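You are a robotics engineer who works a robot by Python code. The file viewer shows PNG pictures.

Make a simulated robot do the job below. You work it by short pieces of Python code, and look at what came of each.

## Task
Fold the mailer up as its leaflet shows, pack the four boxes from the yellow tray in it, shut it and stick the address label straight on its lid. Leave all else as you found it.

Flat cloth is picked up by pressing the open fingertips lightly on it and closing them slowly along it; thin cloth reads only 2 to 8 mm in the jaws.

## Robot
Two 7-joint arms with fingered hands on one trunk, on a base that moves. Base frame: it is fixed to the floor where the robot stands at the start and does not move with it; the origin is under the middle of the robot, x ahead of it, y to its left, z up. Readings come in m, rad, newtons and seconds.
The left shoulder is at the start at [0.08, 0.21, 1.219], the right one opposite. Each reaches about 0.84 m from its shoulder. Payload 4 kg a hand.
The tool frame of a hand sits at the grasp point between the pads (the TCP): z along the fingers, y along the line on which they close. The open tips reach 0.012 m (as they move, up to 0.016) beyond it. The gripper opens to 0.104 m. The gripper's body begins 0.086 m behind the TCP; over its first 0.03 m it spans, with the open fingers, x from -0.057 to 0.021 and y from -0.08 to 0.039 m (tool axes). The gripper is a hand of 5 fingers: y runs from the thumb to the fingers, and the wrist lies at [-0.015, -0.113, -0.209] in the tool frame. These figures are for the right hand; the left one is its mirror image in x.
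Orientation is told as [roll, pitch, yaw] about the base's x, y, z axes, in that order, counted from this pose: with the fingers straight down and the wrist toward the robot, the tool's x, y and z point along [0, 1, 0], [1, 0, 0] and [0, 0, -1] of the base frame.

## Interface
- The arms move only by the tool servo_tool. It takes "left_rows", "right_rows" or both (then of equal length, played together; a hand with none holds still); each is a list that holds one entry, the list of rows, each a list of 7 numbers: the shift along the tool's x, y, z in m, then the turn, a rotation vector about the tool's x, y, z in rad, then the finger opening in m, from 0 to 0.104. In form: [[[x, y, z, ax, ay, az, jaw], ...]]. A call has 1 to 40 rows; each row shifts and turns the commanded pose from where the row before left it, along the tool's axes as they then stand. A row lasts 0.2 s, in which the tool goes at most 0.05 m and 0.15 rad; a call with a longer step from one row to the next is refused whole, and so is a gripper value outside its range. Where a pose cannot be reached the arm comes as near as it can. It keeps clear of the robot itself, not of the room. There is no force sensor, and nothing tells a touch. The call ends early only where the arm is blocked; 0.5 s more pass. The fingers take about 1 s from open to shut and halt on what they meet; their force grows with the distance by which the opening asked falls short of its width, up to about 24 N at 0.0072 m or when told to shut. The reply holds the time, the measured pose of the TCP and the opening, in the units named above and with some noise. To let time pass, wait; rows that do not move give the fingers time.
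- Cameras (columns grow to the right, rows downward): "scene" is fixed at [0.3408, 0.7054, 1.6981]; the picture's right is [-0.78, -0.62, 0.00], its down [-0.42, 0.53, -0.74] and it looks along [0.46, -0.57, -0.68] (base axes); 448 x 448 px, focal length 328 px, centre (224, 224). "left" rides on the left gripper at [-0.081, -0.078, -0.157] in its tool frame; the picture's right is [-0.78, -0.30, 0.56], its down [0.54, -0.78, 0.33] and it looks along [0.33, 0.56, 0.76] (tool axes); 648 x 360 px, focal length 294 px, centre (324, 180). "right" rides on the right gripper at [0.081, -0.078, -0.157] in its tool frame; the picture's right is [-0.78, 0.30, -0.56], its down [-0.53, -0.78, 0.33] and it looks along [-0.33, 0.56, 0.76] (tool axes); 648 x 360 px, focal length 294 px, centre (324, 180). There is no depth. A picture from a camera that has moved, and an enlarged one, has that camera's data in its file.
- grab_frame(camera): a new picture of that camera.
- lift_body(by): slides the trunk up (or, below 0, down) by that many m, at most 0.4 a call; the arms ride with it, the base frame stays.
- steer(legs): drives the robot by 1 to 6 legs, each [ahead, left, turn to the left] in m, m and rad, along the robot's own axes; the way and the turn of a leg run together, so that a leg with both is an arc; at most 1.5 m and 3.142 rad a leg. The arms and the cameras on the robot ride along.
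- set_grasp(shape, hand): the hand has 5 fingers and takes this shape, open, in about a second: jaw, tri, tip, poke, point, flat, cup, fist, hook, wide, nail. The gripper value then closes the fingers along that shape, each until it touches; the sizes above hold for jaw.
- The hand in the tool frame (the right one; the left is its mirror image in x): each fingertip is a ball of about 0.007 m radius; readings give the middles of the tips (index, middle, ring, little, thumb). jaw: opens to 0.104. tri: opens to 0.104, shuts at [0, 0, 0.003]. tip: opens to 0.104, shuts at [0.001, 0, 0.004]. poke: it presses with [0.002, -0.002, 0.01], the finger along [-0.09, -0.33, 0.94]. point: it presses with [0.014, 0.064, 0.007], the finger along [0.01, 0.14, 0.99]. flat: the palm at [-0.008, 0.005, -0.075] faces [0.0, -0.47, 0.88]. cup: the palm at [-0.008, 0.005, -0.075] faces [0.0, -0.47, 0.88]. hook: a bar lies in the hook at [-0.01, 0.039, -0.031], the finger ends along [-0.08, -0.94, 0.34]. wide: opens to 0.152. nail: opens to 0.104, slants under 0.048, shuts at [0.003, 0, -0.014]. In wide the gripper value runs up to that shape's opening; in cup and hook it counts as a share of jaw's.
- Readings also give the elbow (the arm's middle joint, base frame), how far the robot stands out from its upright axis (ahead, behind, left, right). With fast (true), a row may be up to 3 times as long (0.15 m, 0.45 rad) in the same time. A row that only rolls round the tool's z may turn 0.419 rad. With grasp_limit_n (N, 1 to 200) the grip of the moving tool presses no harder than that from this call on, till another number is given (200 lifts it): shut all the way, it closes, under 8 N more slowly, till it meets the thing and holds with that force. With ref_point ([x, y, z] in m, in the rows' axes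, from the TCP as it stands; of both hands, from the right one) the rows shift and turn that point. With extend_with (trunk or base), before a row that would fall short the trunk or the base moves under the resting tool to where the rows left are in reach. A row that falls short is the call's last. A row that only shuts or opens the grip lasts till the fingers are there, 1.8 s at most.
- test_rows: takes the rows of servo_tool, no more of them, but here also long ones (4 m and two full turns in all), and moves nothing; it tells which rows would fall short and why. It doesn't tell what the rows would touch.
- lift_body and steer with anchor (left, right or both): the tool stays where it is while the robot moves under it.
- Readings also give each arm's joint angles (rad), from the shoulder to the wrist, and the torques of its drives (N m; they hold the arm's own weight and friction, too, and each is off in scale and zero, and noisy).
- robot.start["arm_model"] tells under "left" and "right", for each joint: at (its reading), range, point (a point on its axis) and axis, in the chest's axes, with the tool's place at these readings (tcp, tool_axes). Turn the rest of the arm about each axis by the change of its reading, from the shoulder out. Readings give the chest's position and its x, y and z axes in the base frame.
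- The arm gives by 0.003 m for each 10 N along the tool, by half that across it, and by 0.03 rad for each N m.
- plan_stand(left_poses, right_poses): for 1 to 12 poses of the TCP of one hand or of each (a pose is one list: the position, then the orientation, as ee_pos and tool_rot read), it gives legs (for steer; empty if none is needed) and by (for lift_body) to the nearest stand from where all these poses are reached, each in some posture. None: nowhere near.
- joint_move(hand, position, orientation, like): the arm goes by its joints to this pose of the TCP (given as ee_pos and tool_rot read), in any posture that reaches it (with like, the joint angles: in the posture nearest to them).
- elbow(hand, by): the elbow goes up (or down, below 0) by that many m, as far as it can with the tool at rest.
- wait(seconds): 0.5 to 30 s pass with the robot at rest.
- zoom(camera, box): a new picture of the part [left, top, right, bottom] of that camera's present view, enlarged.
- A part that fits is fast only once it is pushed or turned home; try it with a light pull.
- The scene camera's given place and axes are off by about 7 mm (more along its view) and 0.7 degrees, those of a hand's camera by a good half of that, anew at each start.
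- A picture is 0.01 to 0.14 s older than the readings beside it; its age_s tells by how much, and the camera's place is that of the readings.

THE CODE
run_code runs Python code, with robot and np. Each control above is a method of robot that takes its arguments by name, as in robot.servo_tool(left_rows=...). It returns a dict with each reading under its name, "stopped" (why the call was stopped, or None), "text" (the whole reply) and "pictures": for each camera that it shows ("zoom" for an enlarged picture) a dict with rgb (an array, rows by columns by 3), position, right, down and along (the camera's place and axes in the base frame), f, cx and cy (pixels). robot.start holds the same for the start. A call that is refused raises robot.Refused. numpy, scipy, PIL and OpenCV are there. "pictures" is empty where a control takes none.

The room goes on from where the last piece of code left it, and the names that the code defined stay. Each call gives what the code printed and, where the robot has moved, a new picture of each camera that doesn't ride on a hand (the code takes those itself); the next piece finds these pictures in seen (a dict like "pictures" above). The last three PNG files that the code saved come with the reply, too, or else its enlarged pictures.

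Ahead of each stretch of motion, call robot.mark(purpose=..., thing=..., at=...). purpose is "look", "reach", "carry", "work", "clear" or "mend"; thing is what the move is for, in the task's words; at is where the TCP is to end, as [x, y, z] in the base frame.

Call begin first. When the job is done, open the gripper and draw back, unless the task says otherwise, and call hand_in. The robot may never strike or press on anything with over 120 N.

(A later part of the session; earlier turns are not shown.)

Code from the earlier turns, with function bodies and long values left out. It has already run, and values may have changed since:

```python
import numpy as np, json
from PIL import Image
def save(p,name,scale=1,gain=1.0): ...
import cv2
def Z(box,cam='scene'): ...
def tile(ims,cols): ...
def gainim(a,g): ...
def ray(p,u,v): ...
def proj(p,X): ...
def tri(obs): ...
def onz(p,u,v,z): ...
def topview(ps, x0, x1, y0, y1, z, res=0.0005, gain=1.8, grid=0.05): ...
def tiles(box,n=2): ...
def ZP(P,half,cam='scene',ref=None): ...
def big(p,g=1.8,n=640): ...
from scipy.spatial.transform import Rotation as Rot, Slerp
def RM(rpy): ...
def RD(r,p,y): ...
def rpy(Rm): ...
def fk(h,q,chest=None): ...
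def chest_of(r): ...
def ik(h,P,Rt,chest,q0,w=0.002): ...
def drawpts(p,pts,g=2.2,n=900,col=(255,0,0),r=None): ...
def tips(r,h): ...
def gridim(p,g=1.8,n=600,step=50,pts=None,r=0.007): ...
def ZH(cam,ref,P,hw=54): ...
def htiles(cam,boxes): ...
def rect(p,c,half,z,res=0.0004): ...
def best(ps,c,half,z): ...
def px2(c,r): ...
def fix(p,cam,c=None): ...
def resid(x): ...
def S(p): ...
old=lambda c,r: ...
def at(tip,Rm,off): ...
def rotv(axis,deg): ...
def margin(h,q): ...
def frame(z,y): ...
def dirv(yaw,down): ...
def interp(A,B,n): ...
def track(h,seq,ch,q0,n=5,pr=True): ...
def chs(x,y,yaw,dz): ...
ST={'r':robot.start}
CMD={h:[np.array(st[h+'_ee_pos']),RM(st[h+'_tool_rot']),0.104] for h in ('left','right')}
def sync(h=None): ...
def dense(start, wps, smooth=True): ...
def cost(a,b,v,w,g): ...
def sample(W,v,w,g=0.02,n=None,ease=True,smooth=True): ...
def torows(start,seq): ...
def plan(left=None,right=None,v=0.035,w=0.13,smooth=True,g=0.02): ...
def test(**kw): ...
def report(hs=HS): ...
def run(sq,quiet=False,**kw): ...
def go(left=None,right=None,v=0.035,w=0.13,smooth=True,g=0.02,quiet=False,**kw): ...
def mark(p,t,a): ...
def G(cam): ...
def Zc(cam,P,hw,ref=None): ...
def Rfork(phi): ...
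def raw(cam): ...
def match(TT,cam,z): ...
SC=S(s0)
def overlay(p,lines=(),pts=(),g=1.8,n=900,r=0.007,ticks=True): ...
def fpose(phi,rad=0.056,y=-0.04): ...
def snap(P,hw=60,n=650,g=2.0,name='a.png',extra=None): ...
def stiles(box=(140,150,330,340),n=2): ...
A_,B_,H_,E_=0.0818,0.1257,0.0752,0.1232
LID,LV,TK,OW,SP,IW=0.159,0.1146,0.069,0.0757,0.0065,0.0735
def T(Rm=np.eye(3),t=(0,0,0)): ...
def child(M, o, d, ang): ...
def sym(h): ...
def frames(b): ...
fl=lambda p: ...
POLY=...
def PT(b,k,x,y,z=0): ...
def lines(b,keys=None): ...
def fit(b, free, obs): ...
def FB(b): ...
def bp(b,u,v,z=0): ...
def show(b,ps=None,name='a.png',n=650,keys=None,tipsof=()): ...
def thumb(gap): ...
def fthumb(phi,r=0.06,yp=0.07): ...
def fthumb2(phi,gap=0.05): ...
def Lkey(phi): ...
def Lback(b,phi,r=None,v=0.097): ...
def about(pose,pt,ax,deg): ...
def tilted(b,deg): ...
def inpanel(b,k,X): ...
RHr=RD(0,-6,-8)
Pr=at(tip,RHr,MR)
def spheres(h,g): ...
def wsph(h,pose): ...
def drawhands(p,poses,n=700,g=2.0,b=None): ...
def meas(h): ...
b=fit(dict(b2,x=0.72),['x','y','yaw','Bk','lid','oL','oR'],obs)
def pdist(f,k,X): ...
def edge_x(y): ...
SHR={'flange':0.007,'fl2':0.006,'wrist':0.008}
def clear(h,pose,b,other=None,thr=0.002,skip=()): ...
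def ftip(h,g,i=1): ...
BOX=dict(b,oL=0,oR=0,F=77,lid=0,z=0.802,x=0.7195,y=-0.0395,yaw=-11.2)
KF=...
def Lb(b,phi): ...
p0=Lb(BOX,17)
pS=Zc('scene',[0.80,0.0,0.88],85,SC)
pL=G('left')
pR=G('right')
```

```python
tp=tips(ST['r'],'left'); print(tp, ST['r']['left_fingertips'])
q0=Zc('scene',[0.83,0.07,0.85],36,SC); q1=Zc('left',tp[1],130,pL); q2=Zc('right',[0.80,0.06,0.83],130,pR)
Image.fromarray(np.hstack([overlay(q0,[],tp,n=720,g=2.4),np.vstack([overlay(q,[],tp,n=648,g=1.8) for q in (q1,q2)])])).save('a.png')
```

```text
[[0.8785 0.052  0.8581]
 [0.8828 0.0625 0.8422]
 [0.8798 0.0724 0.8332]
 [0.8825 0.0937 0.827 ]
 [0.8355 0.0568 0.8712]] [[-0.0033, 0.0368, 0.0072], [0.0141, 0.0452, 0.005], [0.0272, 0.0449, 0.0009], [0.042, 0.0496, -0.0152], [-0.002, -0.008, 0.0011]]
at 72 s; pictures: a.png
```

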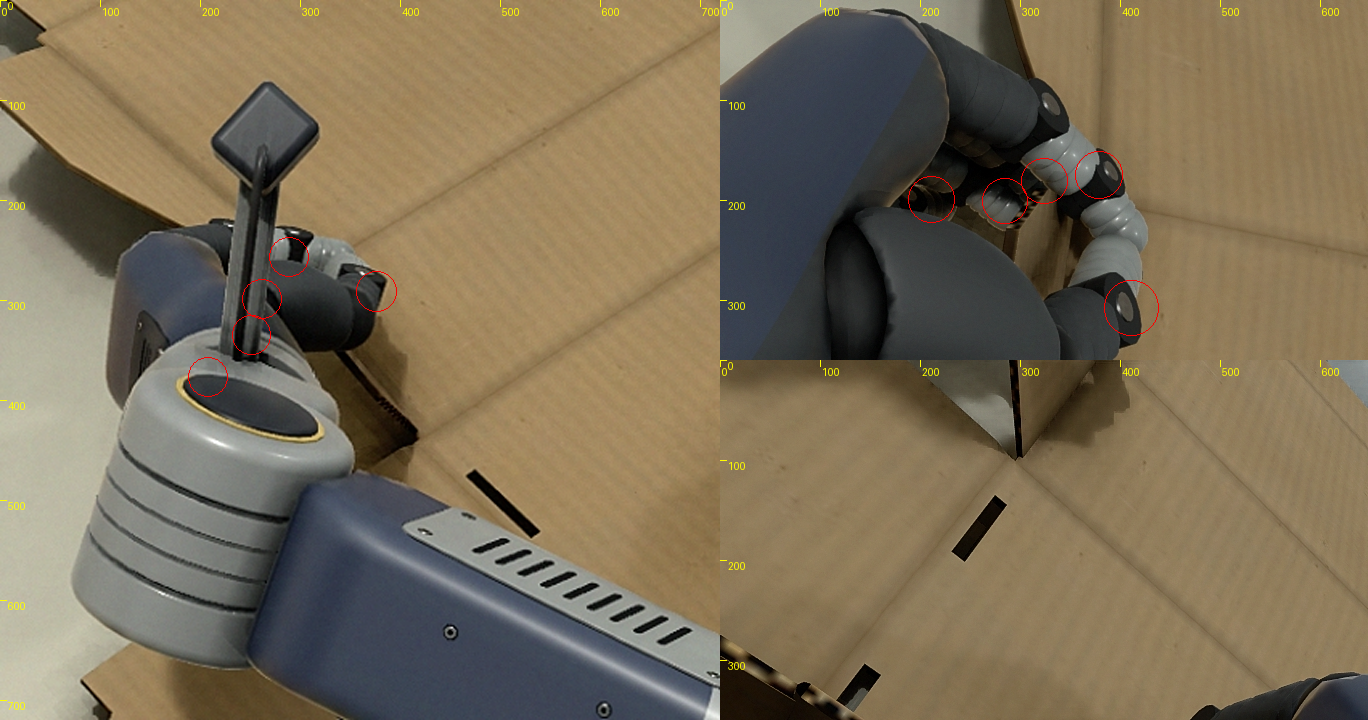

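```python
b=fit(dict(BOX,Bk=10),['x','y','yaw','Bk','lid','oL','oR'],[(q0,720,417,441,'base',A_,B_),(q0,720,474,473,'base',0.0595,0.1195),(pS,650,555,234,'iR',IW,0.0758),(pS,650,261,626,'iL',IW,0.0758),(pS,650,467,308,'base',0.0595,-0.1195),(pS,650,357,158,'dR',0.066,0.129),(pS,650,404,240,'lid',0.002,-LV),(pS,650,104,271,'dL',0.066,-0.129),(q2,648,298,98,'base',A_,B_),(q2,648,241,197,'base',0.0265,0.1195)])
b3=fit(b,['x','y','z','yaw','tilt','roll','Bk','lid'],[(q0,720,417,441,'base',A_,B_),(q0,720,474,473,'base',0.0595,0.1195),(pS,650,555,234,'iR',IW,0.0758),(pS,650,261,626,'iL',IW,0.0758),(pS,650,467,308,'base',0.0595,-0.1195),(pS,650,357,158,'dR',0.066,0.129),(pS,650,404,240,'lid',0.002,-LV),(pS,650,104,271,'dL',0.066,-0.129),(q2,648,298,98,'base',A_,B_),(q2,648,241,197,'base',0.0265,0.1195)])
BOX=dict(b,oL=0,oR=0,lid=0,z=0.801,Bk=0)
def Lstrap(b,phi,beta,g,s_=0.052,r=0.04,t=None,off=0.0):
    M=frames(dict(b,Bk=phi,eBL=beta))['eBL']; d,e,n=M[:3,0],-M[:3,1],-M[:3,2]
    t=np.radians(np.interp(phi,[0,85],[-10,52]) if t is None else t)
    Rm=frame(-d*np.cos(t)-e*np.sin(t),n)
    return (M@np.array([s_,-r,off,1]))[:3],Rm,g
for phi in (0,30,60,85):
    for beta in (60,72):
        p=Lstrap(BOX,phi,beta,0.002); print(phi,beta,p[0],clear('left',p,dict(BOX,Bk=phi,eBL=beta),meas('right'),skip=['eBL']))
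test(left=[Lstrap(BOX,5,62,0.04)]+[Lstrap(BOX,p,70,0.0) for p in (0,30,60,85)],v=0.02)
```

```text
{'x': 0.7151, 'y': -0.0495, 'yaw': -11.6534, 'Bk': 28.6176, 'lid': -19.4118, 'oL': -9.1697, 'oR': 1.9575} res mm [ 4.5  5.4  0.5  6.5  3.8 14.2  3.4 15.2 14.6  9.7]
{'x': 0.706, 'y': -0.0426, 'z': 0.8119, 'yaw': -10.3992, 'tilt': 4.0171, 'roll': 3.2443, 'Bk': 24.6901, 'lid': -21.0902} res mm [2.9 3.3 5.4 3.  3.8 9.2 1.7 9.9 2.8 5.6]
0 60 [0.8646 0.072  0.846 ] 
0 72 [0.8626 0.0623 0.8505] 
30 60 [0.8373 0.0776 0.86  ] 
30 72 [0.8331 0.0683 0.8638] 
60 60 [0.8068 0.0839 0.8582] 
60 72 [0.801  0.0749 0.8604] 
85 60 [0.7849 0.0884 0.8448] 
85 72 [0.7785 0.0796 0.8452] 
19 rows; every row is in reach
left fingertips at the last pose, as now bent (base frame): [[0.79, 0.092, 0.847], [0.79, 0.122, 0.832], [0.781, 0.131, 0.828], [0.767, 0.147, 0.833], [0.779, 0.086, 0.851]]
at 72 s; pictures: scene
```

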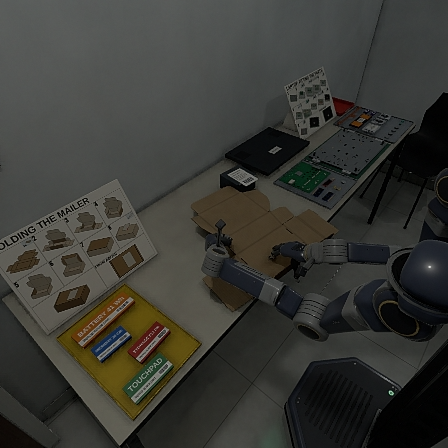

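```python
BOX.update(x=0.712,y=-0.046,yaw=-11)
p=Lstrap(BOX,3,62,0.04,s_=0.055,r=0.042)
mid=interp((CMD['left'][0],CMD['left'][1]),(p[0],p[1]),4)
mark('mend','mailer back ear',p[0])
go(left=[(CMD['left'][0]+[0,0.022,0.004],mid[0][1],0.05),(mid[1][0]+[0,0.018,0.002],mid[1][1],0.05),p],v=0.015,w=0.13)
report(['right'])
pS=Zc('scene',[0.78,0.0,0.84],75,SC); pL=G('left'); pR=G('right')
show(dict(BOX,eBL=55),tipsof=['left'])
```

```text
left P [0.8574 0.0807 0.8529] err mm [-2.   3.5  1.2] rot err deg [ 0.1  0.  -0.5] gap 0.0409 q [-0.4   0.96  0.22  0.74 -0.35 -1.53  1.69] tq [ 1.  15.  -1.5  6.5 -0.4  0.1 -0.1]
right P [0.6453 0.0054 0.8049] err mm [-0.9 -1.   6.9] rot err deg [-0.3 -1.7 -0.3] gap 0.0937 q [ 0.61  0.06 -1.39  1.76 -0.56 -1.3   0.96] tq [ 1.1  0.   0.   1.2  0.7 -0.6 -0.1]
at 77 s; pictures: scene, a.png
```

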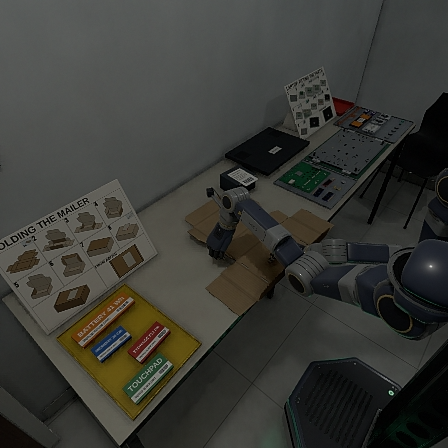

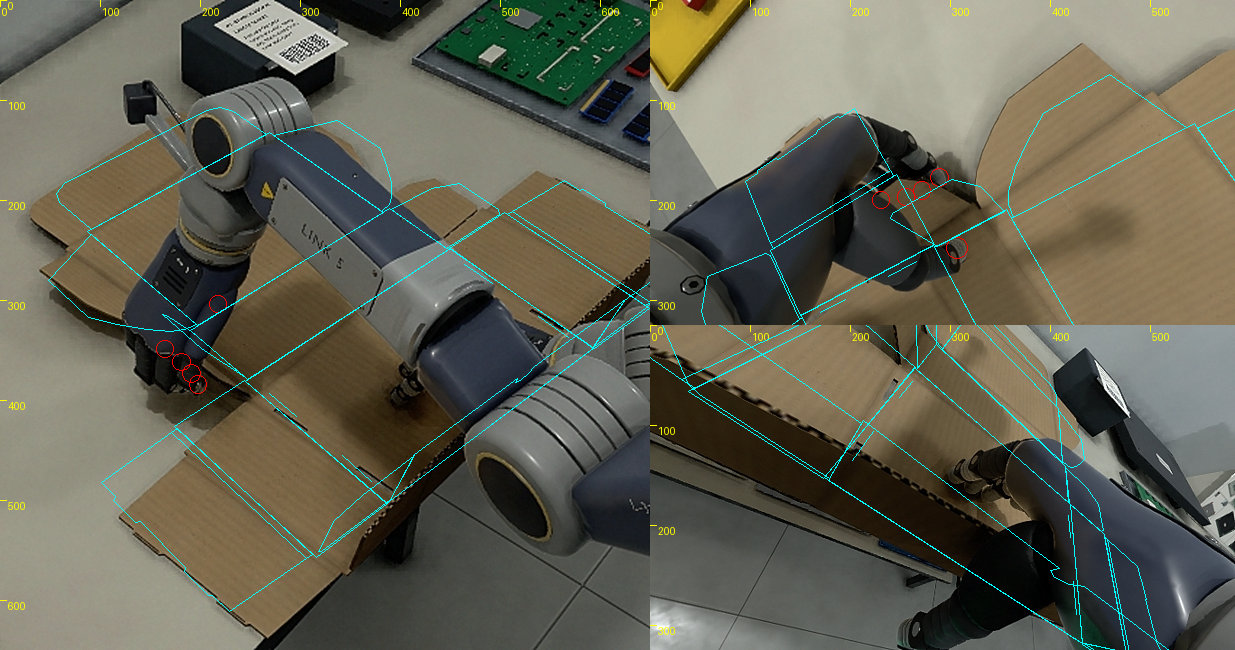

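```python
obs=[(pS,650,251,398,'base',A_,B_),(pS,650,537,171,'iR',IW,0.0758),(pS,650,118,517,'iL',IW,-0.0758),(pS,650,266,638,'iL',IW,0.0758),(pS,650,39,270,'dL',0.066,-0.129),(pS,650,350,574,'oL',OW,0.0827),(pL,585,431,43,'dL',0.066,-0.129),(pL,585,330,208,'Bk',H_,E_),(pR,585,251,38,'base',A_,B_)]
b=fit(dict(BOX,yaw=-4),['x','y','yaw'],obs)
b3=fit(b,['x','y','z','yaw','tilt','roll','Bk','lid'],obs)
BOX=dict(b); show(dict(BOX,eBL=45),tipsof=['left'])
print(inpanel(dict(BOX,eBL=45),'eBL',tips(ST['r'],'left')))
for phi in (0,30,60,85):
    p=Lstrap(BOX,phi,70,0.002); print(phi,p[0],clear('left',p,dict(BOX,Bk=phi,eBL=70),meas('right'),skip=['eBL']))
test(left=[Lstrap(BOX,0,62,0.02)]+[Lstrap(BOX,p,70,0.0) for p in (0,30,60,85)],v=0.02)
```

```text
{'x': 0.7114, 'y': -0.0457, 'yaw': -5.8123} res mm [ 3.5  2.6  7.2  6.7 30.6  7.6 15.3  7.4  5.2]
{'x': 0.7093, 'y': -0.0452, 'z': 0.7993, 'yaw': -5.2599, 'tilt': 1.6245, 'roll': -0.21, 'Bk': 11.27, 'lid': 2.1611} res mm [0.9 1.6 3.4 0.6 1.4 3.  4.1 1.4 4.9]
[[ 0.0537 -0.0604 -0.0019]
 [ 0.0526 -0.0421 -0.0026]
 [ 0.0547 -0.0276 -0.0049]
 [ 0.0661 -0.0111 -0.0065]
 [ 0.0373 -0.0482  0.0509]]
0 [0.8469 0.0822 0.8499] 
30 [0.8172 0.0852 0.8633] 
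60 [0.7849 0.0885 0.8601] 
85 [0.7621 0.0909 0.8451] HAND:wrist -1
9 rows; every row is in reach
left fingertips at the last pose, as now bent (base frame): [[0.781, 0.116, 0.844], [0.767, 0.122, 0.835], [0.752, 0.128, 0.83], [0.736, 0.14, 0.832], [0.75, 0.068, 0.844]]
at 77 s; pictures: scene, a.png
```

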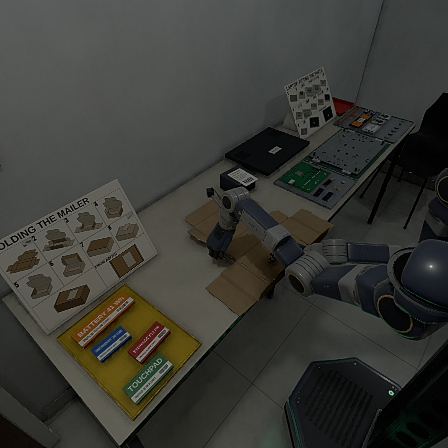

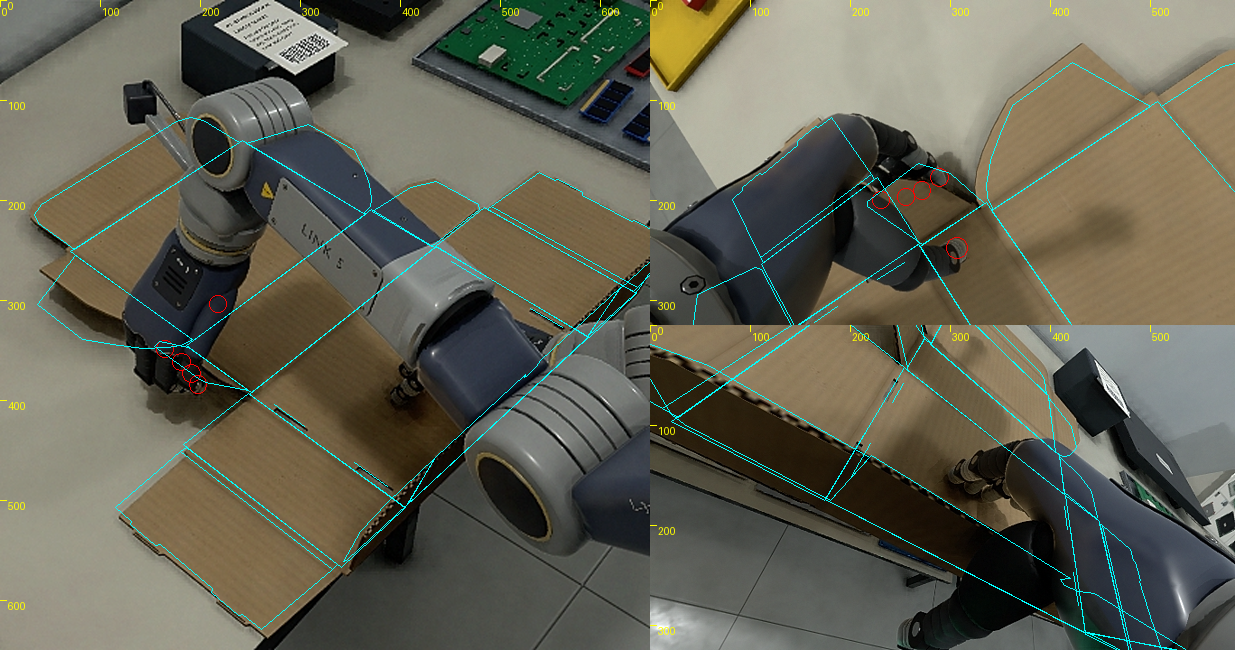

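```python
BOX.update(x=0.7095,y=-0.0452,yaw=-5.3,Bk=12)
mark('work','mailer back wall',Lstrap(BOX,86,62,0)[0])
go(left=[Lstrap(BOX,12,56,0.012,s_=0.052,r=0.042),Lstrap(BOX,12,56,0.0,s_=0.052,r=0.042)],right=[(Pr+[0,0,-0.011],RHr,0.104)],v=0.01,quiet=True)
go(left=[Lstrap(BOX,p,62,0.0,r=0.042) for p in (25,40,55,70,86)],v=0.01,w=0.1)
report(['right'])
pS=Zc('scene',[0.78,0.0,0.88],75,SC); pL=G('left'); pR=G('right')
show(dict(BOX,Bk=86,eBL=62),tipsof=['left'])
```

```text
left P [0.7619 0.1027 0.854 ] err mm [0.  4.5 7.9] rot err deg [-0.1 -1.4 -0.3] gap 0.0063 q [-0.56  0.23  0.06  1.6  -0.63 -1.24  1.74] tq [ 1.   1.9 -0.7  2.   0.6 -1.1 -0.5]
right P [0.6435 0.0073 0.8052] err mm [-2.7  0.9  9.2] rot err deg [-0.3 -2.1 -0.4] gap 0.1009 q [ 0.62  0.05 -1.39  1.76 -0.58 -1.29  0.96] tq [ 1.  -0.1  0.2  0.4  0.9 -0.9 -0. ]
at 82 s; pictures: scene, a.png
```

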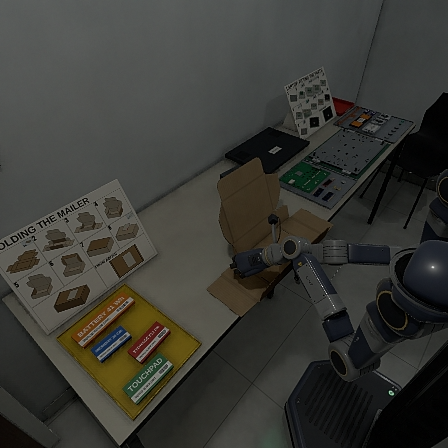

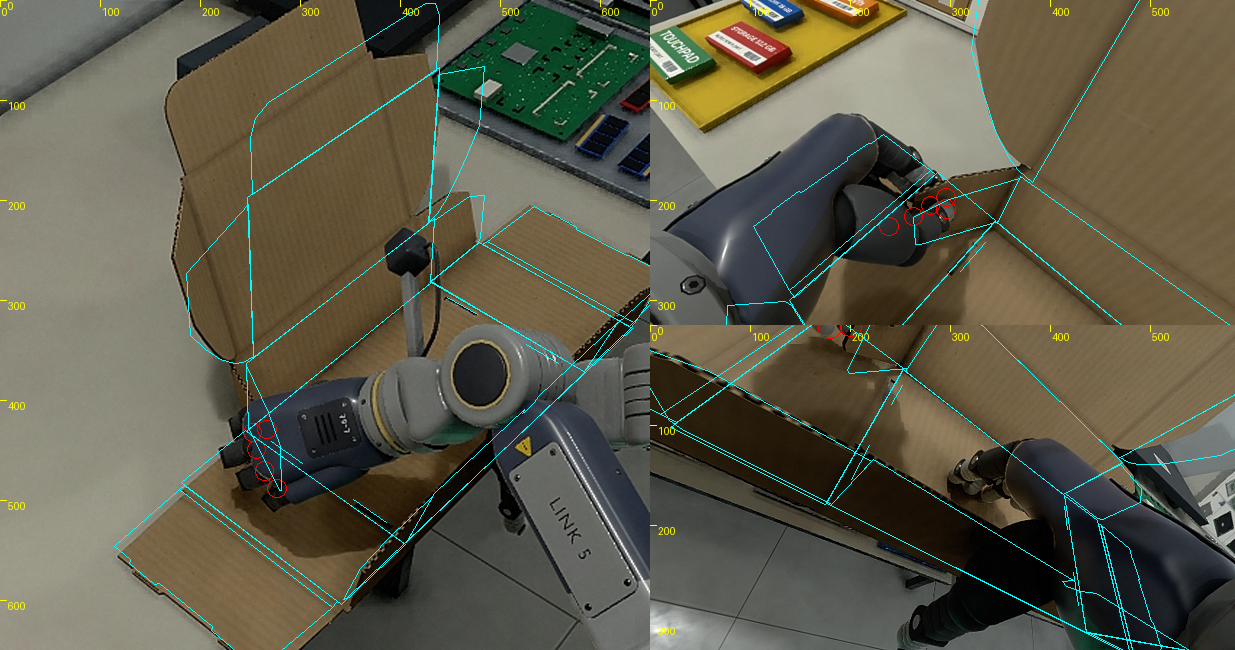

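```python
b=fit(dict(BOX,Bk=75),['x','y','yaw','Bk','lid'],[(pS,650,535,207,'iR',IW,0.0758),(pS,650,117,556,'iL',IW,-0.0758),(pS,650,346,611,'oL',OW,0.0827),(pS,650,427,54,'dR',0.066,0.129),(pS,650,181,179,'lid',LID,LV),(pS,650,468,191,'eBR',0.0772,0.057),(pL,585,380,170,'lid',0.002,LV),(pR,585,252,43,'base',A_,B_)])
BOX=dict(b,lid=0); ax=FB(BOX)[:3,1]; pt=bp(BOX,A_,0)
m=meas('left')
for d in (0,8,14):
    p=about(m,pt,ax,-d)+(0.002,); print(d,p[0],clear('left',p,dict(BOX,Bk=BOX['Bk']+d,eBL=62),meas('right'),thr=0.01,skip=['eBL']))
print(inpanel(dict(BOX,eBL=60),'eBL',tips(ST['r'],'left')),ST['r']['left_elbow'])
```

```text
{'x': 0.7066, 'y': -0.0422, 'yaw': -4.538, 'Bk': 72.5871, 'lid': -5.0111} res mm [3.7 1.2 0.3 1.3 0.9 3.2 4.3 3.5]
0 [0.7619 0.1027 0.854 ] HAND:wrist -6
8 [0.7549 0.1033 0.8482] HAND:wrist -44
14 [0.7502 0.1036 0.8432] eFL:palm2 9, HAND:wrist -62
[[ 0.0526 -0.0408 -0.0056]
 [ 0.0625 -0.0313 -0.0071]
 [ 0.0746 -0.019  -0.0071]
 [ 0.0939 -0.0146 -0.0042]
 [ 0.0568 -0.0424  0.0055]] [0.34, 0.2251, 0.9229]
at 82 s; pictures: none, as the robot has not moved
```

```python
p=Lstrap(BOX,90,54,0.0,s_=0.055,r=0.04,t=52); print(p[0],clear('left',p,dict(BOX,Bk=90,eBL=54),meas('right'),thr=0.005,skip=['eBL']))
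mark('work','mailer back wall',p[0])
go(left=[p],v=0.008,w=0.06,grasp_limit_n=10)
pS=Zc('scene',[0.78,0.0,0.88],75,SC); pL=G('left'); pR=G('right')
show(dict(BOX,Bk=88,eBL=54),tipsof=['left'])
```

```text
[0.7561 0.1099 0.841 ] HAND:wrist -33
left P [0.7554 0.1122 0.8448] err mm [-0.7  2.3  3.8] rot err deg [-0.2 -0.4 -0.5] gap 0.0071 q [-0.51  0.12  0.08  1.66 -0.55 -1.04  1.61] tq [ 1.5  3.  -0.2  5.  -0.7 -0.4 -0.4]
at 84 s; pictures: scene, a.png
```

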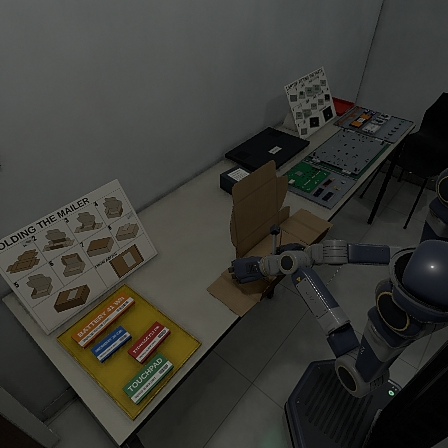

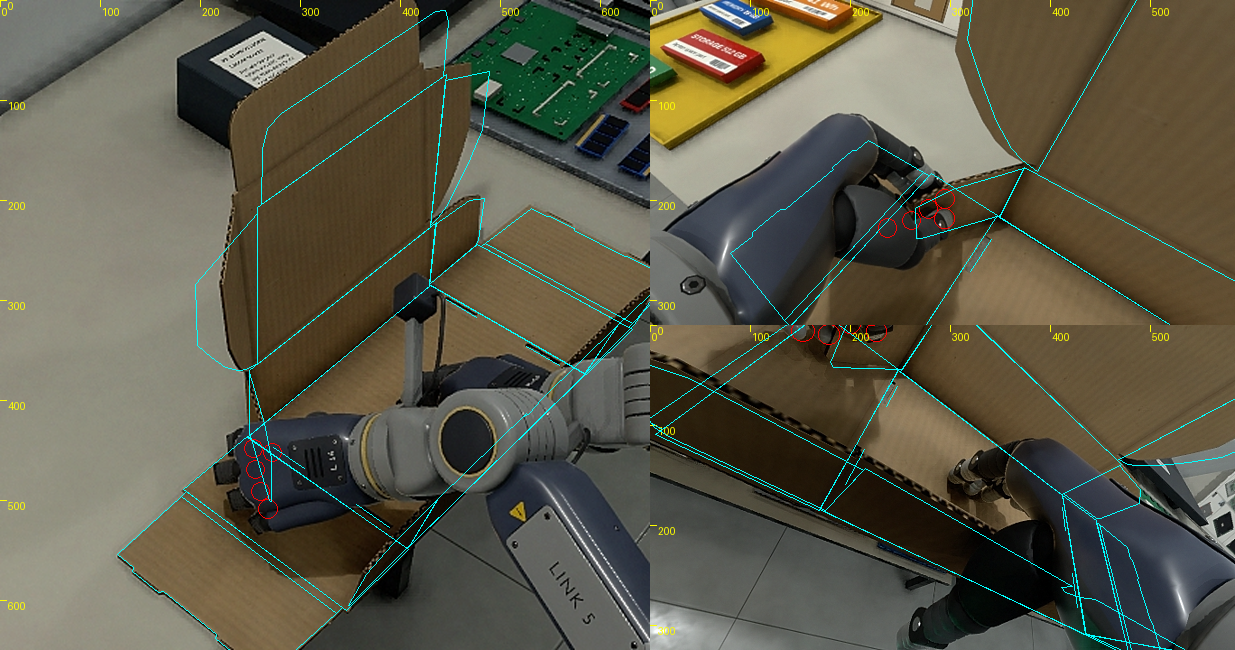

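```python
KF=np.array([[20,.104,0,17,6,.078,.098],[30,.104,0,15,8,.075,.098],[50,.09,8,8,5,.072,.098],[70,.07,18,-5,0,.068,.098],[90,.055,25,-15,0,.064,.10],[115,.05,30,-18,12,.062,.10],[140,.045,35,-18,28,.062,.10]])
pin=Lb(BOX,27); vh=FB(BOX)[:3,1]
pre=(pin[0]+vh*0.075,pin[1],0.104)
w=[Lstrap(BOX,70,56,0.0,s_=0.055,r=0.04),Lstrap(BOX,52,56,0.0,s_=0.055,r=0.04,t=26),Lstrap(BOX,38,48,0.03,s_=0.06,r=0.045,t=8),pre]
for p,ph,be in zip(w,(70,52,35,27),(56,56,40,35)): print(p[0],clear('left',p,dict(BOX,Bk=ph,eBL=be),meas('right'),skip=['eBL']))
mark('reach','mailer back wall',pre[0])
go(left=w,v=0.014,w=0.13)
report(['right'])
pS=Zc('scene',[0.80,0.0,0.86],80,SC); pL=G('left'); pR=G('right')
show(dict(BOX,Bk=30,lid=-8,eBL=25),tipsof=['left'])
```

```text
[0.7712 0.1071 0.8542] 
[0.789  0.1057 0.8606] 
[0.809  0.1135 0.8638] 
[0.8635 0.1074 0.8863] 
left P [0.8616 0.1104 0.8869] err mm [-1.9  3.   0.6] rot err deg [-0.1 -0.3 -0.5] gap 0.0987 q [-0.11  0.85  0.45  0.82  0.4  -1.5   1.18] tq [ 1.1 14.  -1.4  5.7  0.6  0.2 -0.1]
right P [0.6445 0.0058 0.8061] err mm [-1.7 -0.6 10.1] rot err deg [-0.3 -2.1 -0.5] gap 0.0948 q [ 0.62  0.05 -1.39  1.76 -0.58 -1.29  0.96] tq [ 0.9  0.2  0.4  0.   0.9 -0.8  0. ]
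at 87 s; pictures: scene, a.png
```

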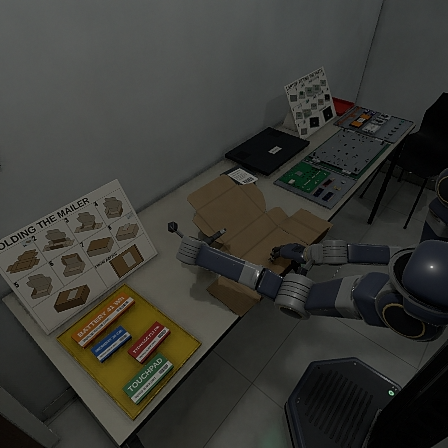

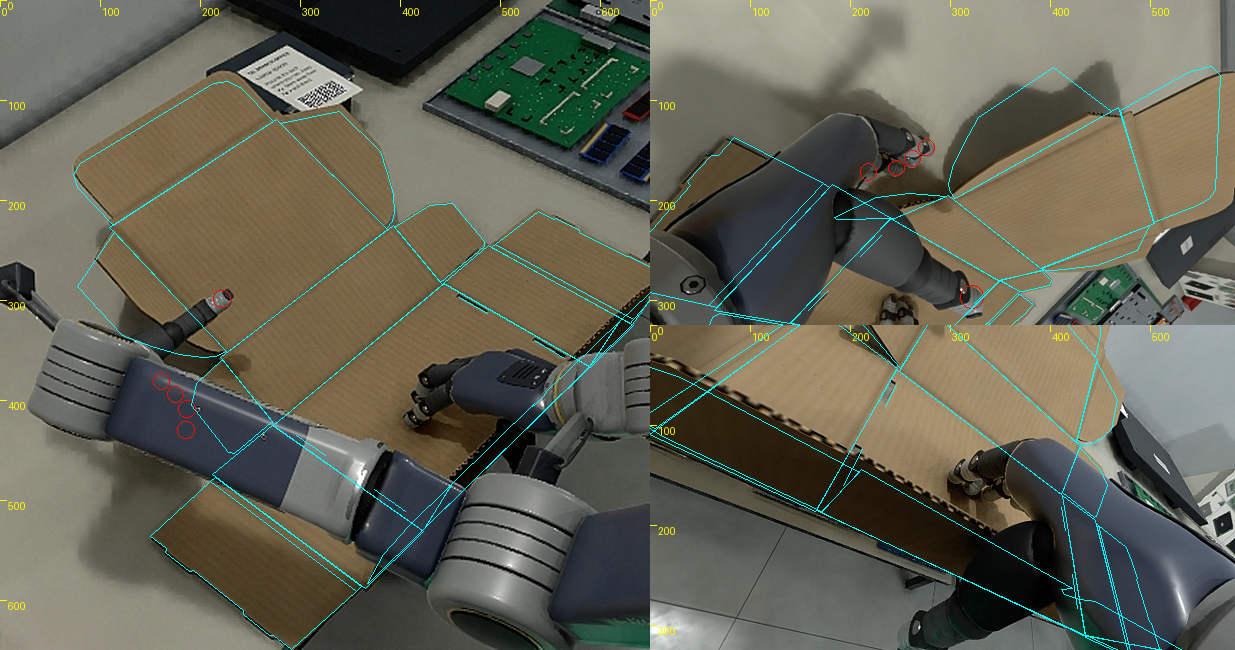

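```python
KF[:,6]-=0.003
pin=Lb(BOX,26); c=clear('left',pin,dict(BOX,Bk=30,lid=-6,eBL=42,dL=38),meas('right')); print(c)
go(left=[pin],v=0.016)
pS=Zc('scene',[0.80,0.0,0.86],80,SC); pL=G('left'); pR=G('right')
tp=tips(ST['r'],'left'); bb=dict(BOX,Bk=30,lid=-6,eBL=42,dL=38); print(inpanel(bb,'Bk',tp))
q1=Zc('left',tp[1],110,pL)
Image.fromarray(np.hstack([overlay(pS,lines(bb),[],n=500),overlay(q1,lines(bb,['Bk','lid','eBL','dL']),tp,n=900,g=1.8)])).save('a.png')
```

```text
Bk:ltip -7, eBL:rmcp -9
left P [0.8595 0.0347 0.8846] err mm [ 0.6  5.4 -0.6] rot err deg [ 0.7 -0.3 -0.1] gap 0.1032 q [-0.26  0.84  0.43  0.84  0.38 -1.41  1.32] tq [-2.3 13.8 -1.8  5.3  1.7 -0.4  0. ]
[[ 0.0922  0.1032 -0.0159]
 [ 0.0759  0.1013 -0.0143]
 [ 0.0587  0.1047 -0.0109]
 [ 0.0444  0.1246 -0.0021]
 [ 0.1094  0.0698  0.0962]]
at 92 s; pictures: scene, a.png
```

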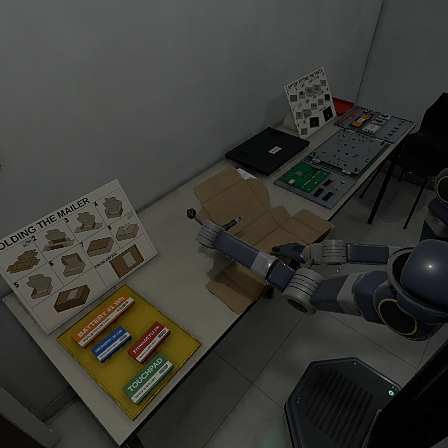

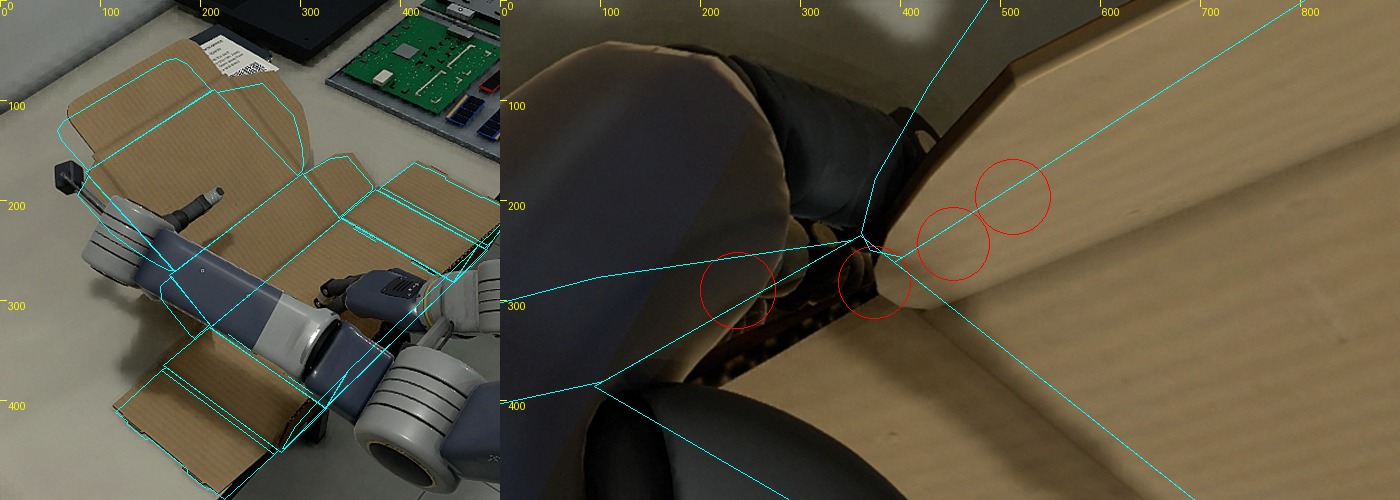

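```python
KF=np.array([[26,.104,0,16,7,.076,.096],[40,.10,8,10,2,.075,.097],[55,.09,16,0,-3,.072,.097],[70,.07,22,-8,-3,.068,.097],[90,.055,27,-15,0,.064,.097],[115,.05,31,-18,12,.062,.097],[140,.045,36,-18,28,.062,.097]])
for phi in (35,45,55,70,80,100,120,135): print(phi,Lb(BOX,phi)[0],clear('left',Lb(BOX,phi),dict(BOX,Bk=phi,lid=-4,eBL=30 if phi<90 else 0,dL=35),meas('right')))
mark('work','mailer back wall',Lb(BOX,80)[0])
go(left=[Lb(BOX,p) for p in (35,45,55,68,80)],v=0.009,w=0.1)
report(['right'])
pS=Zc('scene',[0.78,0.0,0.88],80,SC); pL=G('left'); pR=G('right')
show(dict(BOX,Bk=80,lid=-4,eBL=30,dL=35),tipsof=['left'])
```

```text
35 [0.8407 0.0347 0.8915] Bk:ltip -7, eBL:rprox -10, lid:itip 0, dL:iprox -1
45 [0.8221 0.0414 0.894 ] Bk:ltip -2, eBL:lmcp -11, lid:itip -1, dL:idip 2
55 [0.8064 0.0487 0.8927] Bk:mtip 0, eBL:palm1 -3, lid:itip -1
70 [0.7926 0.0541 0.8874] Bk:mtip 0, lid:itip -1
80 [0.7822 0.0555 0.8847] Bk:mtip 0, lid:itip -0
100 [0.7609 0.0557 0.8772] Bk:rtip 0, lid:itip 1, dL:tmid 1
120 [0.7394 0.0537 0.865 ] Bk:rtip -2, eBL:ltip -1, dL:tbase -8
135 [0.7259 0.051  0.8519] Bk:rtip -4, eBL:ltip -4, dL:tbase -13
left P [0.7822 0.0603 0.8849] err mm [-0.   4.8  0.2] rot err deg [-0.  -0.2 -0.3] gap 0.0912 q [-0.17  0.6   0.44  1.    0.88 -1.44 -0.  ] tq [ 0.2 11.2 -1.8  5.6  1.1 -0.7 -0.2]
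right P [0.649  0.0039 0.8052] err mm [ 2.8 -2.5  9.2] rot err deg [-0.5 -2.4 -0.6] gap 0.0942 q [ 0.62  0.05 -1.39  1.76 -0.58 -1.28  0.96] tq [-1.  -4.2 -1.6  0.1  1.7 -1.3 -0. ]
at 97 s; pictures: scene, a.png
```

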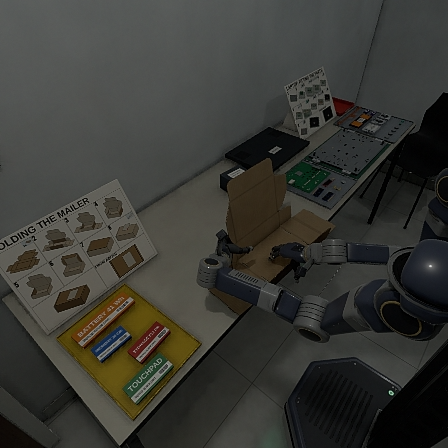

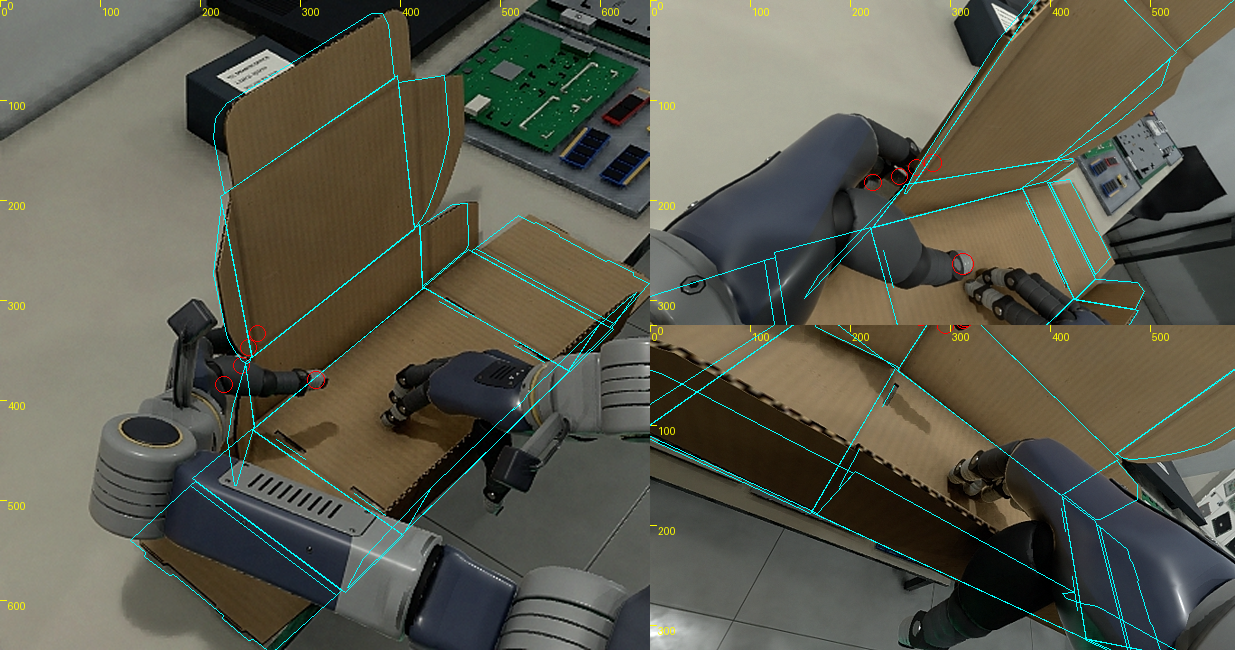

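```python
b=fit(dict(BOX,Bk=80,lid=-3),['x','y','yaw','Bk','lid'],[(pS,650,528,215,'iR',IW,0.0758),(pS,650,424,287,'base',A_,-B_),(pS,650,256,428,'base',A_,B_),(pS,650,462,76,'dR',0.066,0.129),(pS,650,478,203,'eBR',0.0772,0.057),(pS,650,255,356,'lid',0.002,LV),(pS,650,266,641,'iL',IW,0.0758),(pS,650,352,486,'base',-0.0265,0.1195),(pR,585,248,43,'base',A_,B_)])
tp=tips(ST['r'],'left'); print(ST['r']['left_fingertips']); print(inpanel(b,'Bk',tp))
q1=Zc('left',tp[1],110,pL)
Image.fromarray(overlay(q1,lines(dict(b,eBL=35,dL=40),['Bk','lid','eBL','dL']),tp,n=800,g=1.8)).save('a.png')
```

```text
{'x': 0.7077, 'y': -0.0452, 'yaw': -5.7719, 'Bk': 84.4405, 'lid': -5.7113} res mm [3.3 4.2 4.  1.5 1.4 3.4 4.  2.6 2.8]
[[-0.0054, 0.0446, 0.0058], [0.0105, 0.0501, 0.0043], [0.0267, 0.0495, 0.0003], [0.0432, 0.0487, -0.0156], [0.0001, -0.038, 0.006]]
[[ 0.0785  0.0972 -0.0162]
 [ 0.0638  0.1041 -0.0211]
 [ 0.0507  0.1144 -0.0206]
 [ 0.0419  0.1355 -0.0224]
 [ 0.0844  0.1138  0.0646]]
at 99 s; pictures: a.png
```

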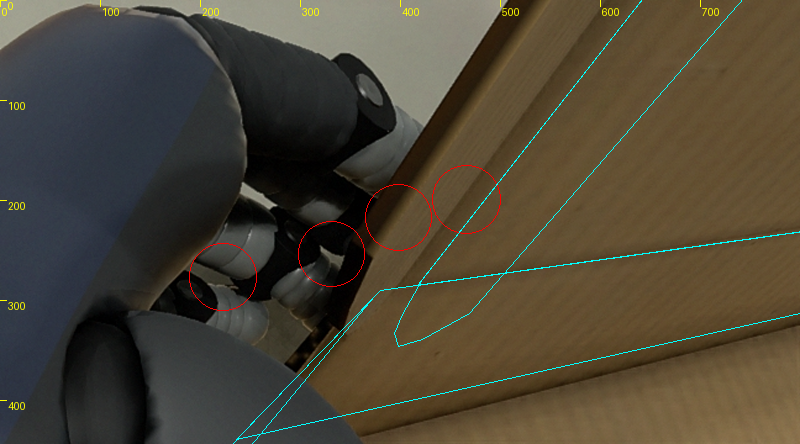

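```python
BOX=dict(b,x=0.7072,y=-0.045,yaw=-5.5,lid=-3)
def minclear(h,pose,b,other,skip=(),tipskip=()):
    sp=wsph(h,pose); X=np.array([c for n,c,r in sp]); Rr=np.array([r-SHR.get(n,0) for n,c,r in sp]); f=frames(b); nm=[n for n,c,r in sp]
    dx=np.maximum(edge_x(X[:,1])-X[:,0],0); dz=np.maximum(X[:,2]-0.80,0)+np.minimum(X[:,2]-0.775,0); m=[(np.hypot(dx,dz)-Rr).min()]
    tipm=np.array([n[1:] in('tip','dip') for n in nm])
    for k in POLY:
        if k in skip: continue
        d=pdist(f,k,X)-Rr
        if k in tipskip: d=np.where(tipm,d+0.012,d)
        m.append(d.min())
    if other is not None:
        so=wsph('left' if h=='right' else 'right',other); Y=np.array([c for n,c,r in so]); Ro=np.array([r-SHR.get(n,0) for n,c,r in so])
        m.append(((np.linalg.norm(X[:,None]-Y,axis=-1)-Ro).min(1)-Rr-0.015).min())
    return min(m)
K0=KF.copy(); import itertools
for phi in (115,135):
    res=[]
    for g,a,s_,lag in itertools.product((0.045,0.07,0.1),(10,20,30),(-18,-30,-42),(0,12,25,38)):
        KF=np.array([[0,g,a,s_,lag,.062,.1],[180,g,a,s_,lag,.062,.1]])
        res.append((round(minclear('left',Lb(BOX,phi),dict(BOX,Bk=phi,dL=38,eBL=0),meas('right'),tipskip=('Bk','lid','eBL'))*1000,1),g,a,s_,lag))
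    print(phi,sorted(res,reverse=True)[:8])
KF=K0
```

```text
115 [(np.float64(12.3), 0.1, 30, -30, 0), (np.float64(12.3), 0.1, 30, -42, 0), (np.float64(12.3), 0.1, 20, -42, 0), (np.float64(12.3), 0.07, 20, -42, 0), (np.float64(11.8), 0.1, 10, -42, 12), (np.float64(11.0), 0.1, 10, -42, 0), (np.float64(11.0), 0.07, 10, -42, 0), (np.float64(10.9), 0.045, 10, -30, 0)]
135 [(np.float64(12.3), 0.1, 30, -42, 0), (np.float64(12.3), 0.07, 20, -42, 0), (np.float64(11.8), 0.1, 10, -42, 12), (np.float64(10.9), 0.07, 10, -42, 0), (np.float64(10.9), 0.045, 10, -30, 0), (np.float64(8.9), 0.1, 20, -30, 12), (np.float64(7.9), 0.045, 10, -42, 0), (np.float64(7.5), 0.045, 20, -30, 0)]
at 99 s; pictures: none, as the robot has not moved
```

```python
KF=np.array([[80,.0625,24.5,-11.5,-1.5,.066,.097],[95,.062,22,-22,0,.064,.097],[113,.065,18,-33,0,.062,.097],[142,.07,17,-41,3,.062,.097]])
for phi in (95,110,125,137): print(phi,Lb(BOX,phi)[0],clear('left',Lb(BOX,phi),dict(BOX,Bk=phi,eBL=0,dL=38),meas('right')),'| R:',clear('right',meas('right'),dict(BOX,Bk=phi,lid=3)))
w=[Lb(BOX,p) for p in (92,104,116,128,139)]
test(left=w,v=0.009,w=0.1)
```

```text
95 [0.7671 0.0593 0.8794] Bk:mtip 0, lid:itip 0 | R: table:mtip 2, base:mtip -0
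110 [0.7509 0.0673 0.8686] Bk:mtip 0, lid:itip 0 | R: table:mtip 2, base:mtip -0
125 [0.7359 0.0719 0.8555] Bk:mtip 0, lid:itip 1 | R: table:mtip 2, base:mtip -0
137 [0.7257 0.0748 0.8428] Bk:mtip 0, lid:itip 1 | R: table:mtip 2, base:mtip -0
12 rows; every row is in reach
left fingertips at the last pose, as now bent (base frame): [[0.741, 0.049, 0.858], [0.753, 0.054, 0.846], [0.767, 0.06, 0.838], [0.782, 0.071, 0.838], [0.699, 0.103, 0.822]]
at 101 s; pictures: scene
```

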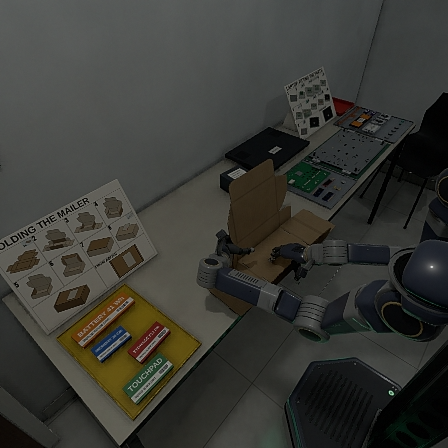

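```python
mark('work','mailer back wall',w[-1][0])
go(left=w,v=0.009,w=0.1)
report(['right'])
pS=Zc('scene',[0.70,0.0,0.88],80,SC); pL=G('left'); pR=G('right')
show(dict(BOX,Bk=135,lid=0,eBL=0,dL=38),tipsof=['left'])
```

```text
left P [0.7375 0.0846 0.8537] err mm [13.2  9.4 13.2] rot err deg [-2.1 -1.2  2.5] gap 0.0764 q [-0.06  0.57  0.42  0.86  1.12 -1.61 -1.04] tq [-4.4 -4.2 -6.  -1.8 -4.7 -4.7 -0.6]
right P [0.6467 0.0072 0.8078] err mm [ 0.5  0.8 11.8] rot err deg [-0.4 -3.  -0.5] gap 0.0915 q [ 0.62  0.04 -1.39  1.76 -0.6  -1.28  0.96] tq [ 1.4 -0.8  0.4 -1.4  1.3 -1.2 -0.1]
at 105 s; pictures: scene, a.png
```

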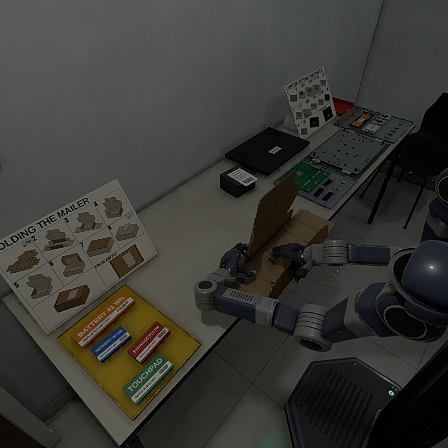

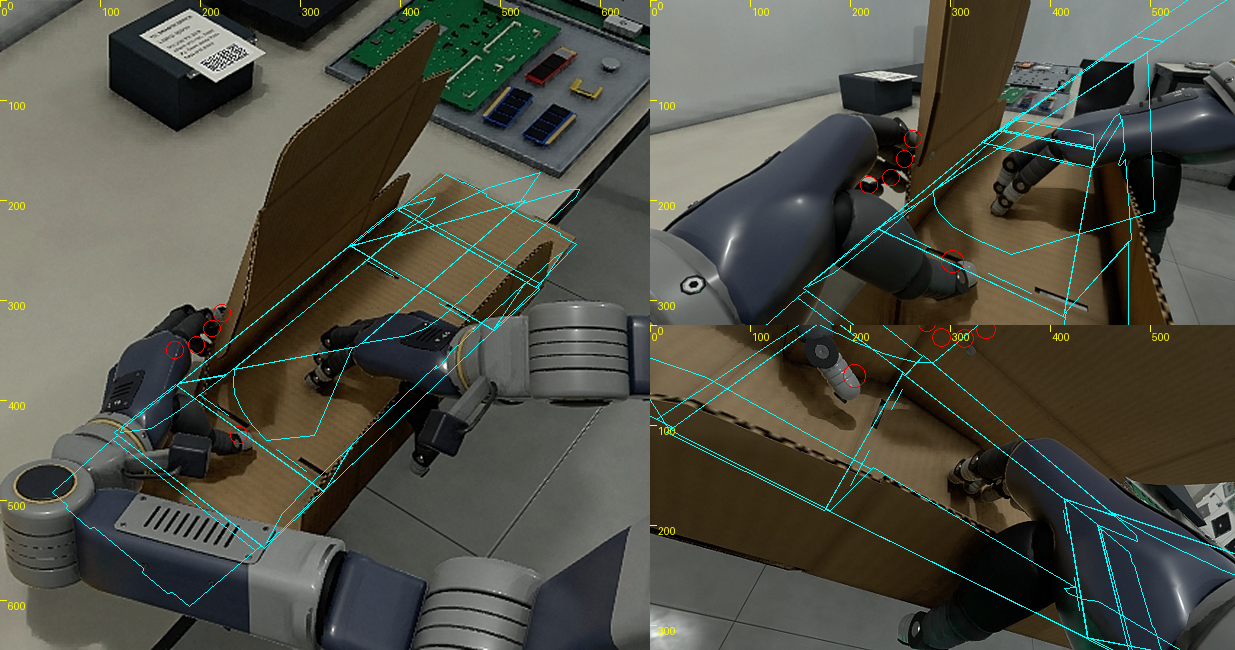

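```python
tp=tips(ST['r'],'left')
q0=Zc('scene',[0.76,0.09,0.83],36,SC); q1=Zc('left',[0.77,0.10,0.82],150,pL); q2=Zc('right',[0.76,0.10,0.82],150,pR)
Image.fromarray(np.hstack([overlay(q0,[],tp,n=720,g=2.6),np.vstack([overlay(q,[],tp,n=648,g=2.2) for q in (q1,q2)])])).save('a.png')
mark('mend','mailer back wall',Lb(BOX,108)[0])
go(left=[Lb(BOX,p) for p in (125,108)],v=0.012,w=0.1)
report(['right'])
pS=Zc('scene',[0.72,0.0,0.88],75,SC); pL=G('left'); pR=G('right')
show(dict(BOX,Bk=100,lid=0,eBL=20,dL=38),tipsof=['left'],name='b.png')
```

```text
left P [0.7517 0.0712 0.8709] err mm [-1.1  4.9  0.6] rot err deg [-0.1 -0.  -0.1] gap 0.0631 q [-0.06  0.67  0.42  0.74  1.03 -1.6  -0.58] tq [ 1.1 12.6 -0.9  5.6  1.2 -0.6 -0.2]
right P [0.6461 0.0073 0.805 ] err mm [-0.1  0.9  9. ] rot err deg [-0.4 -2.2 -0.1] gap 0.0925 q [ 0.62  0.05 -1.39  1.76 -0.58 -1.28  0.95] tq [ 1.3 -1.2  0.2  0.1  0.9 -1.4  0. ]
at 111 s; pictures: scene, a.png, b.png
```

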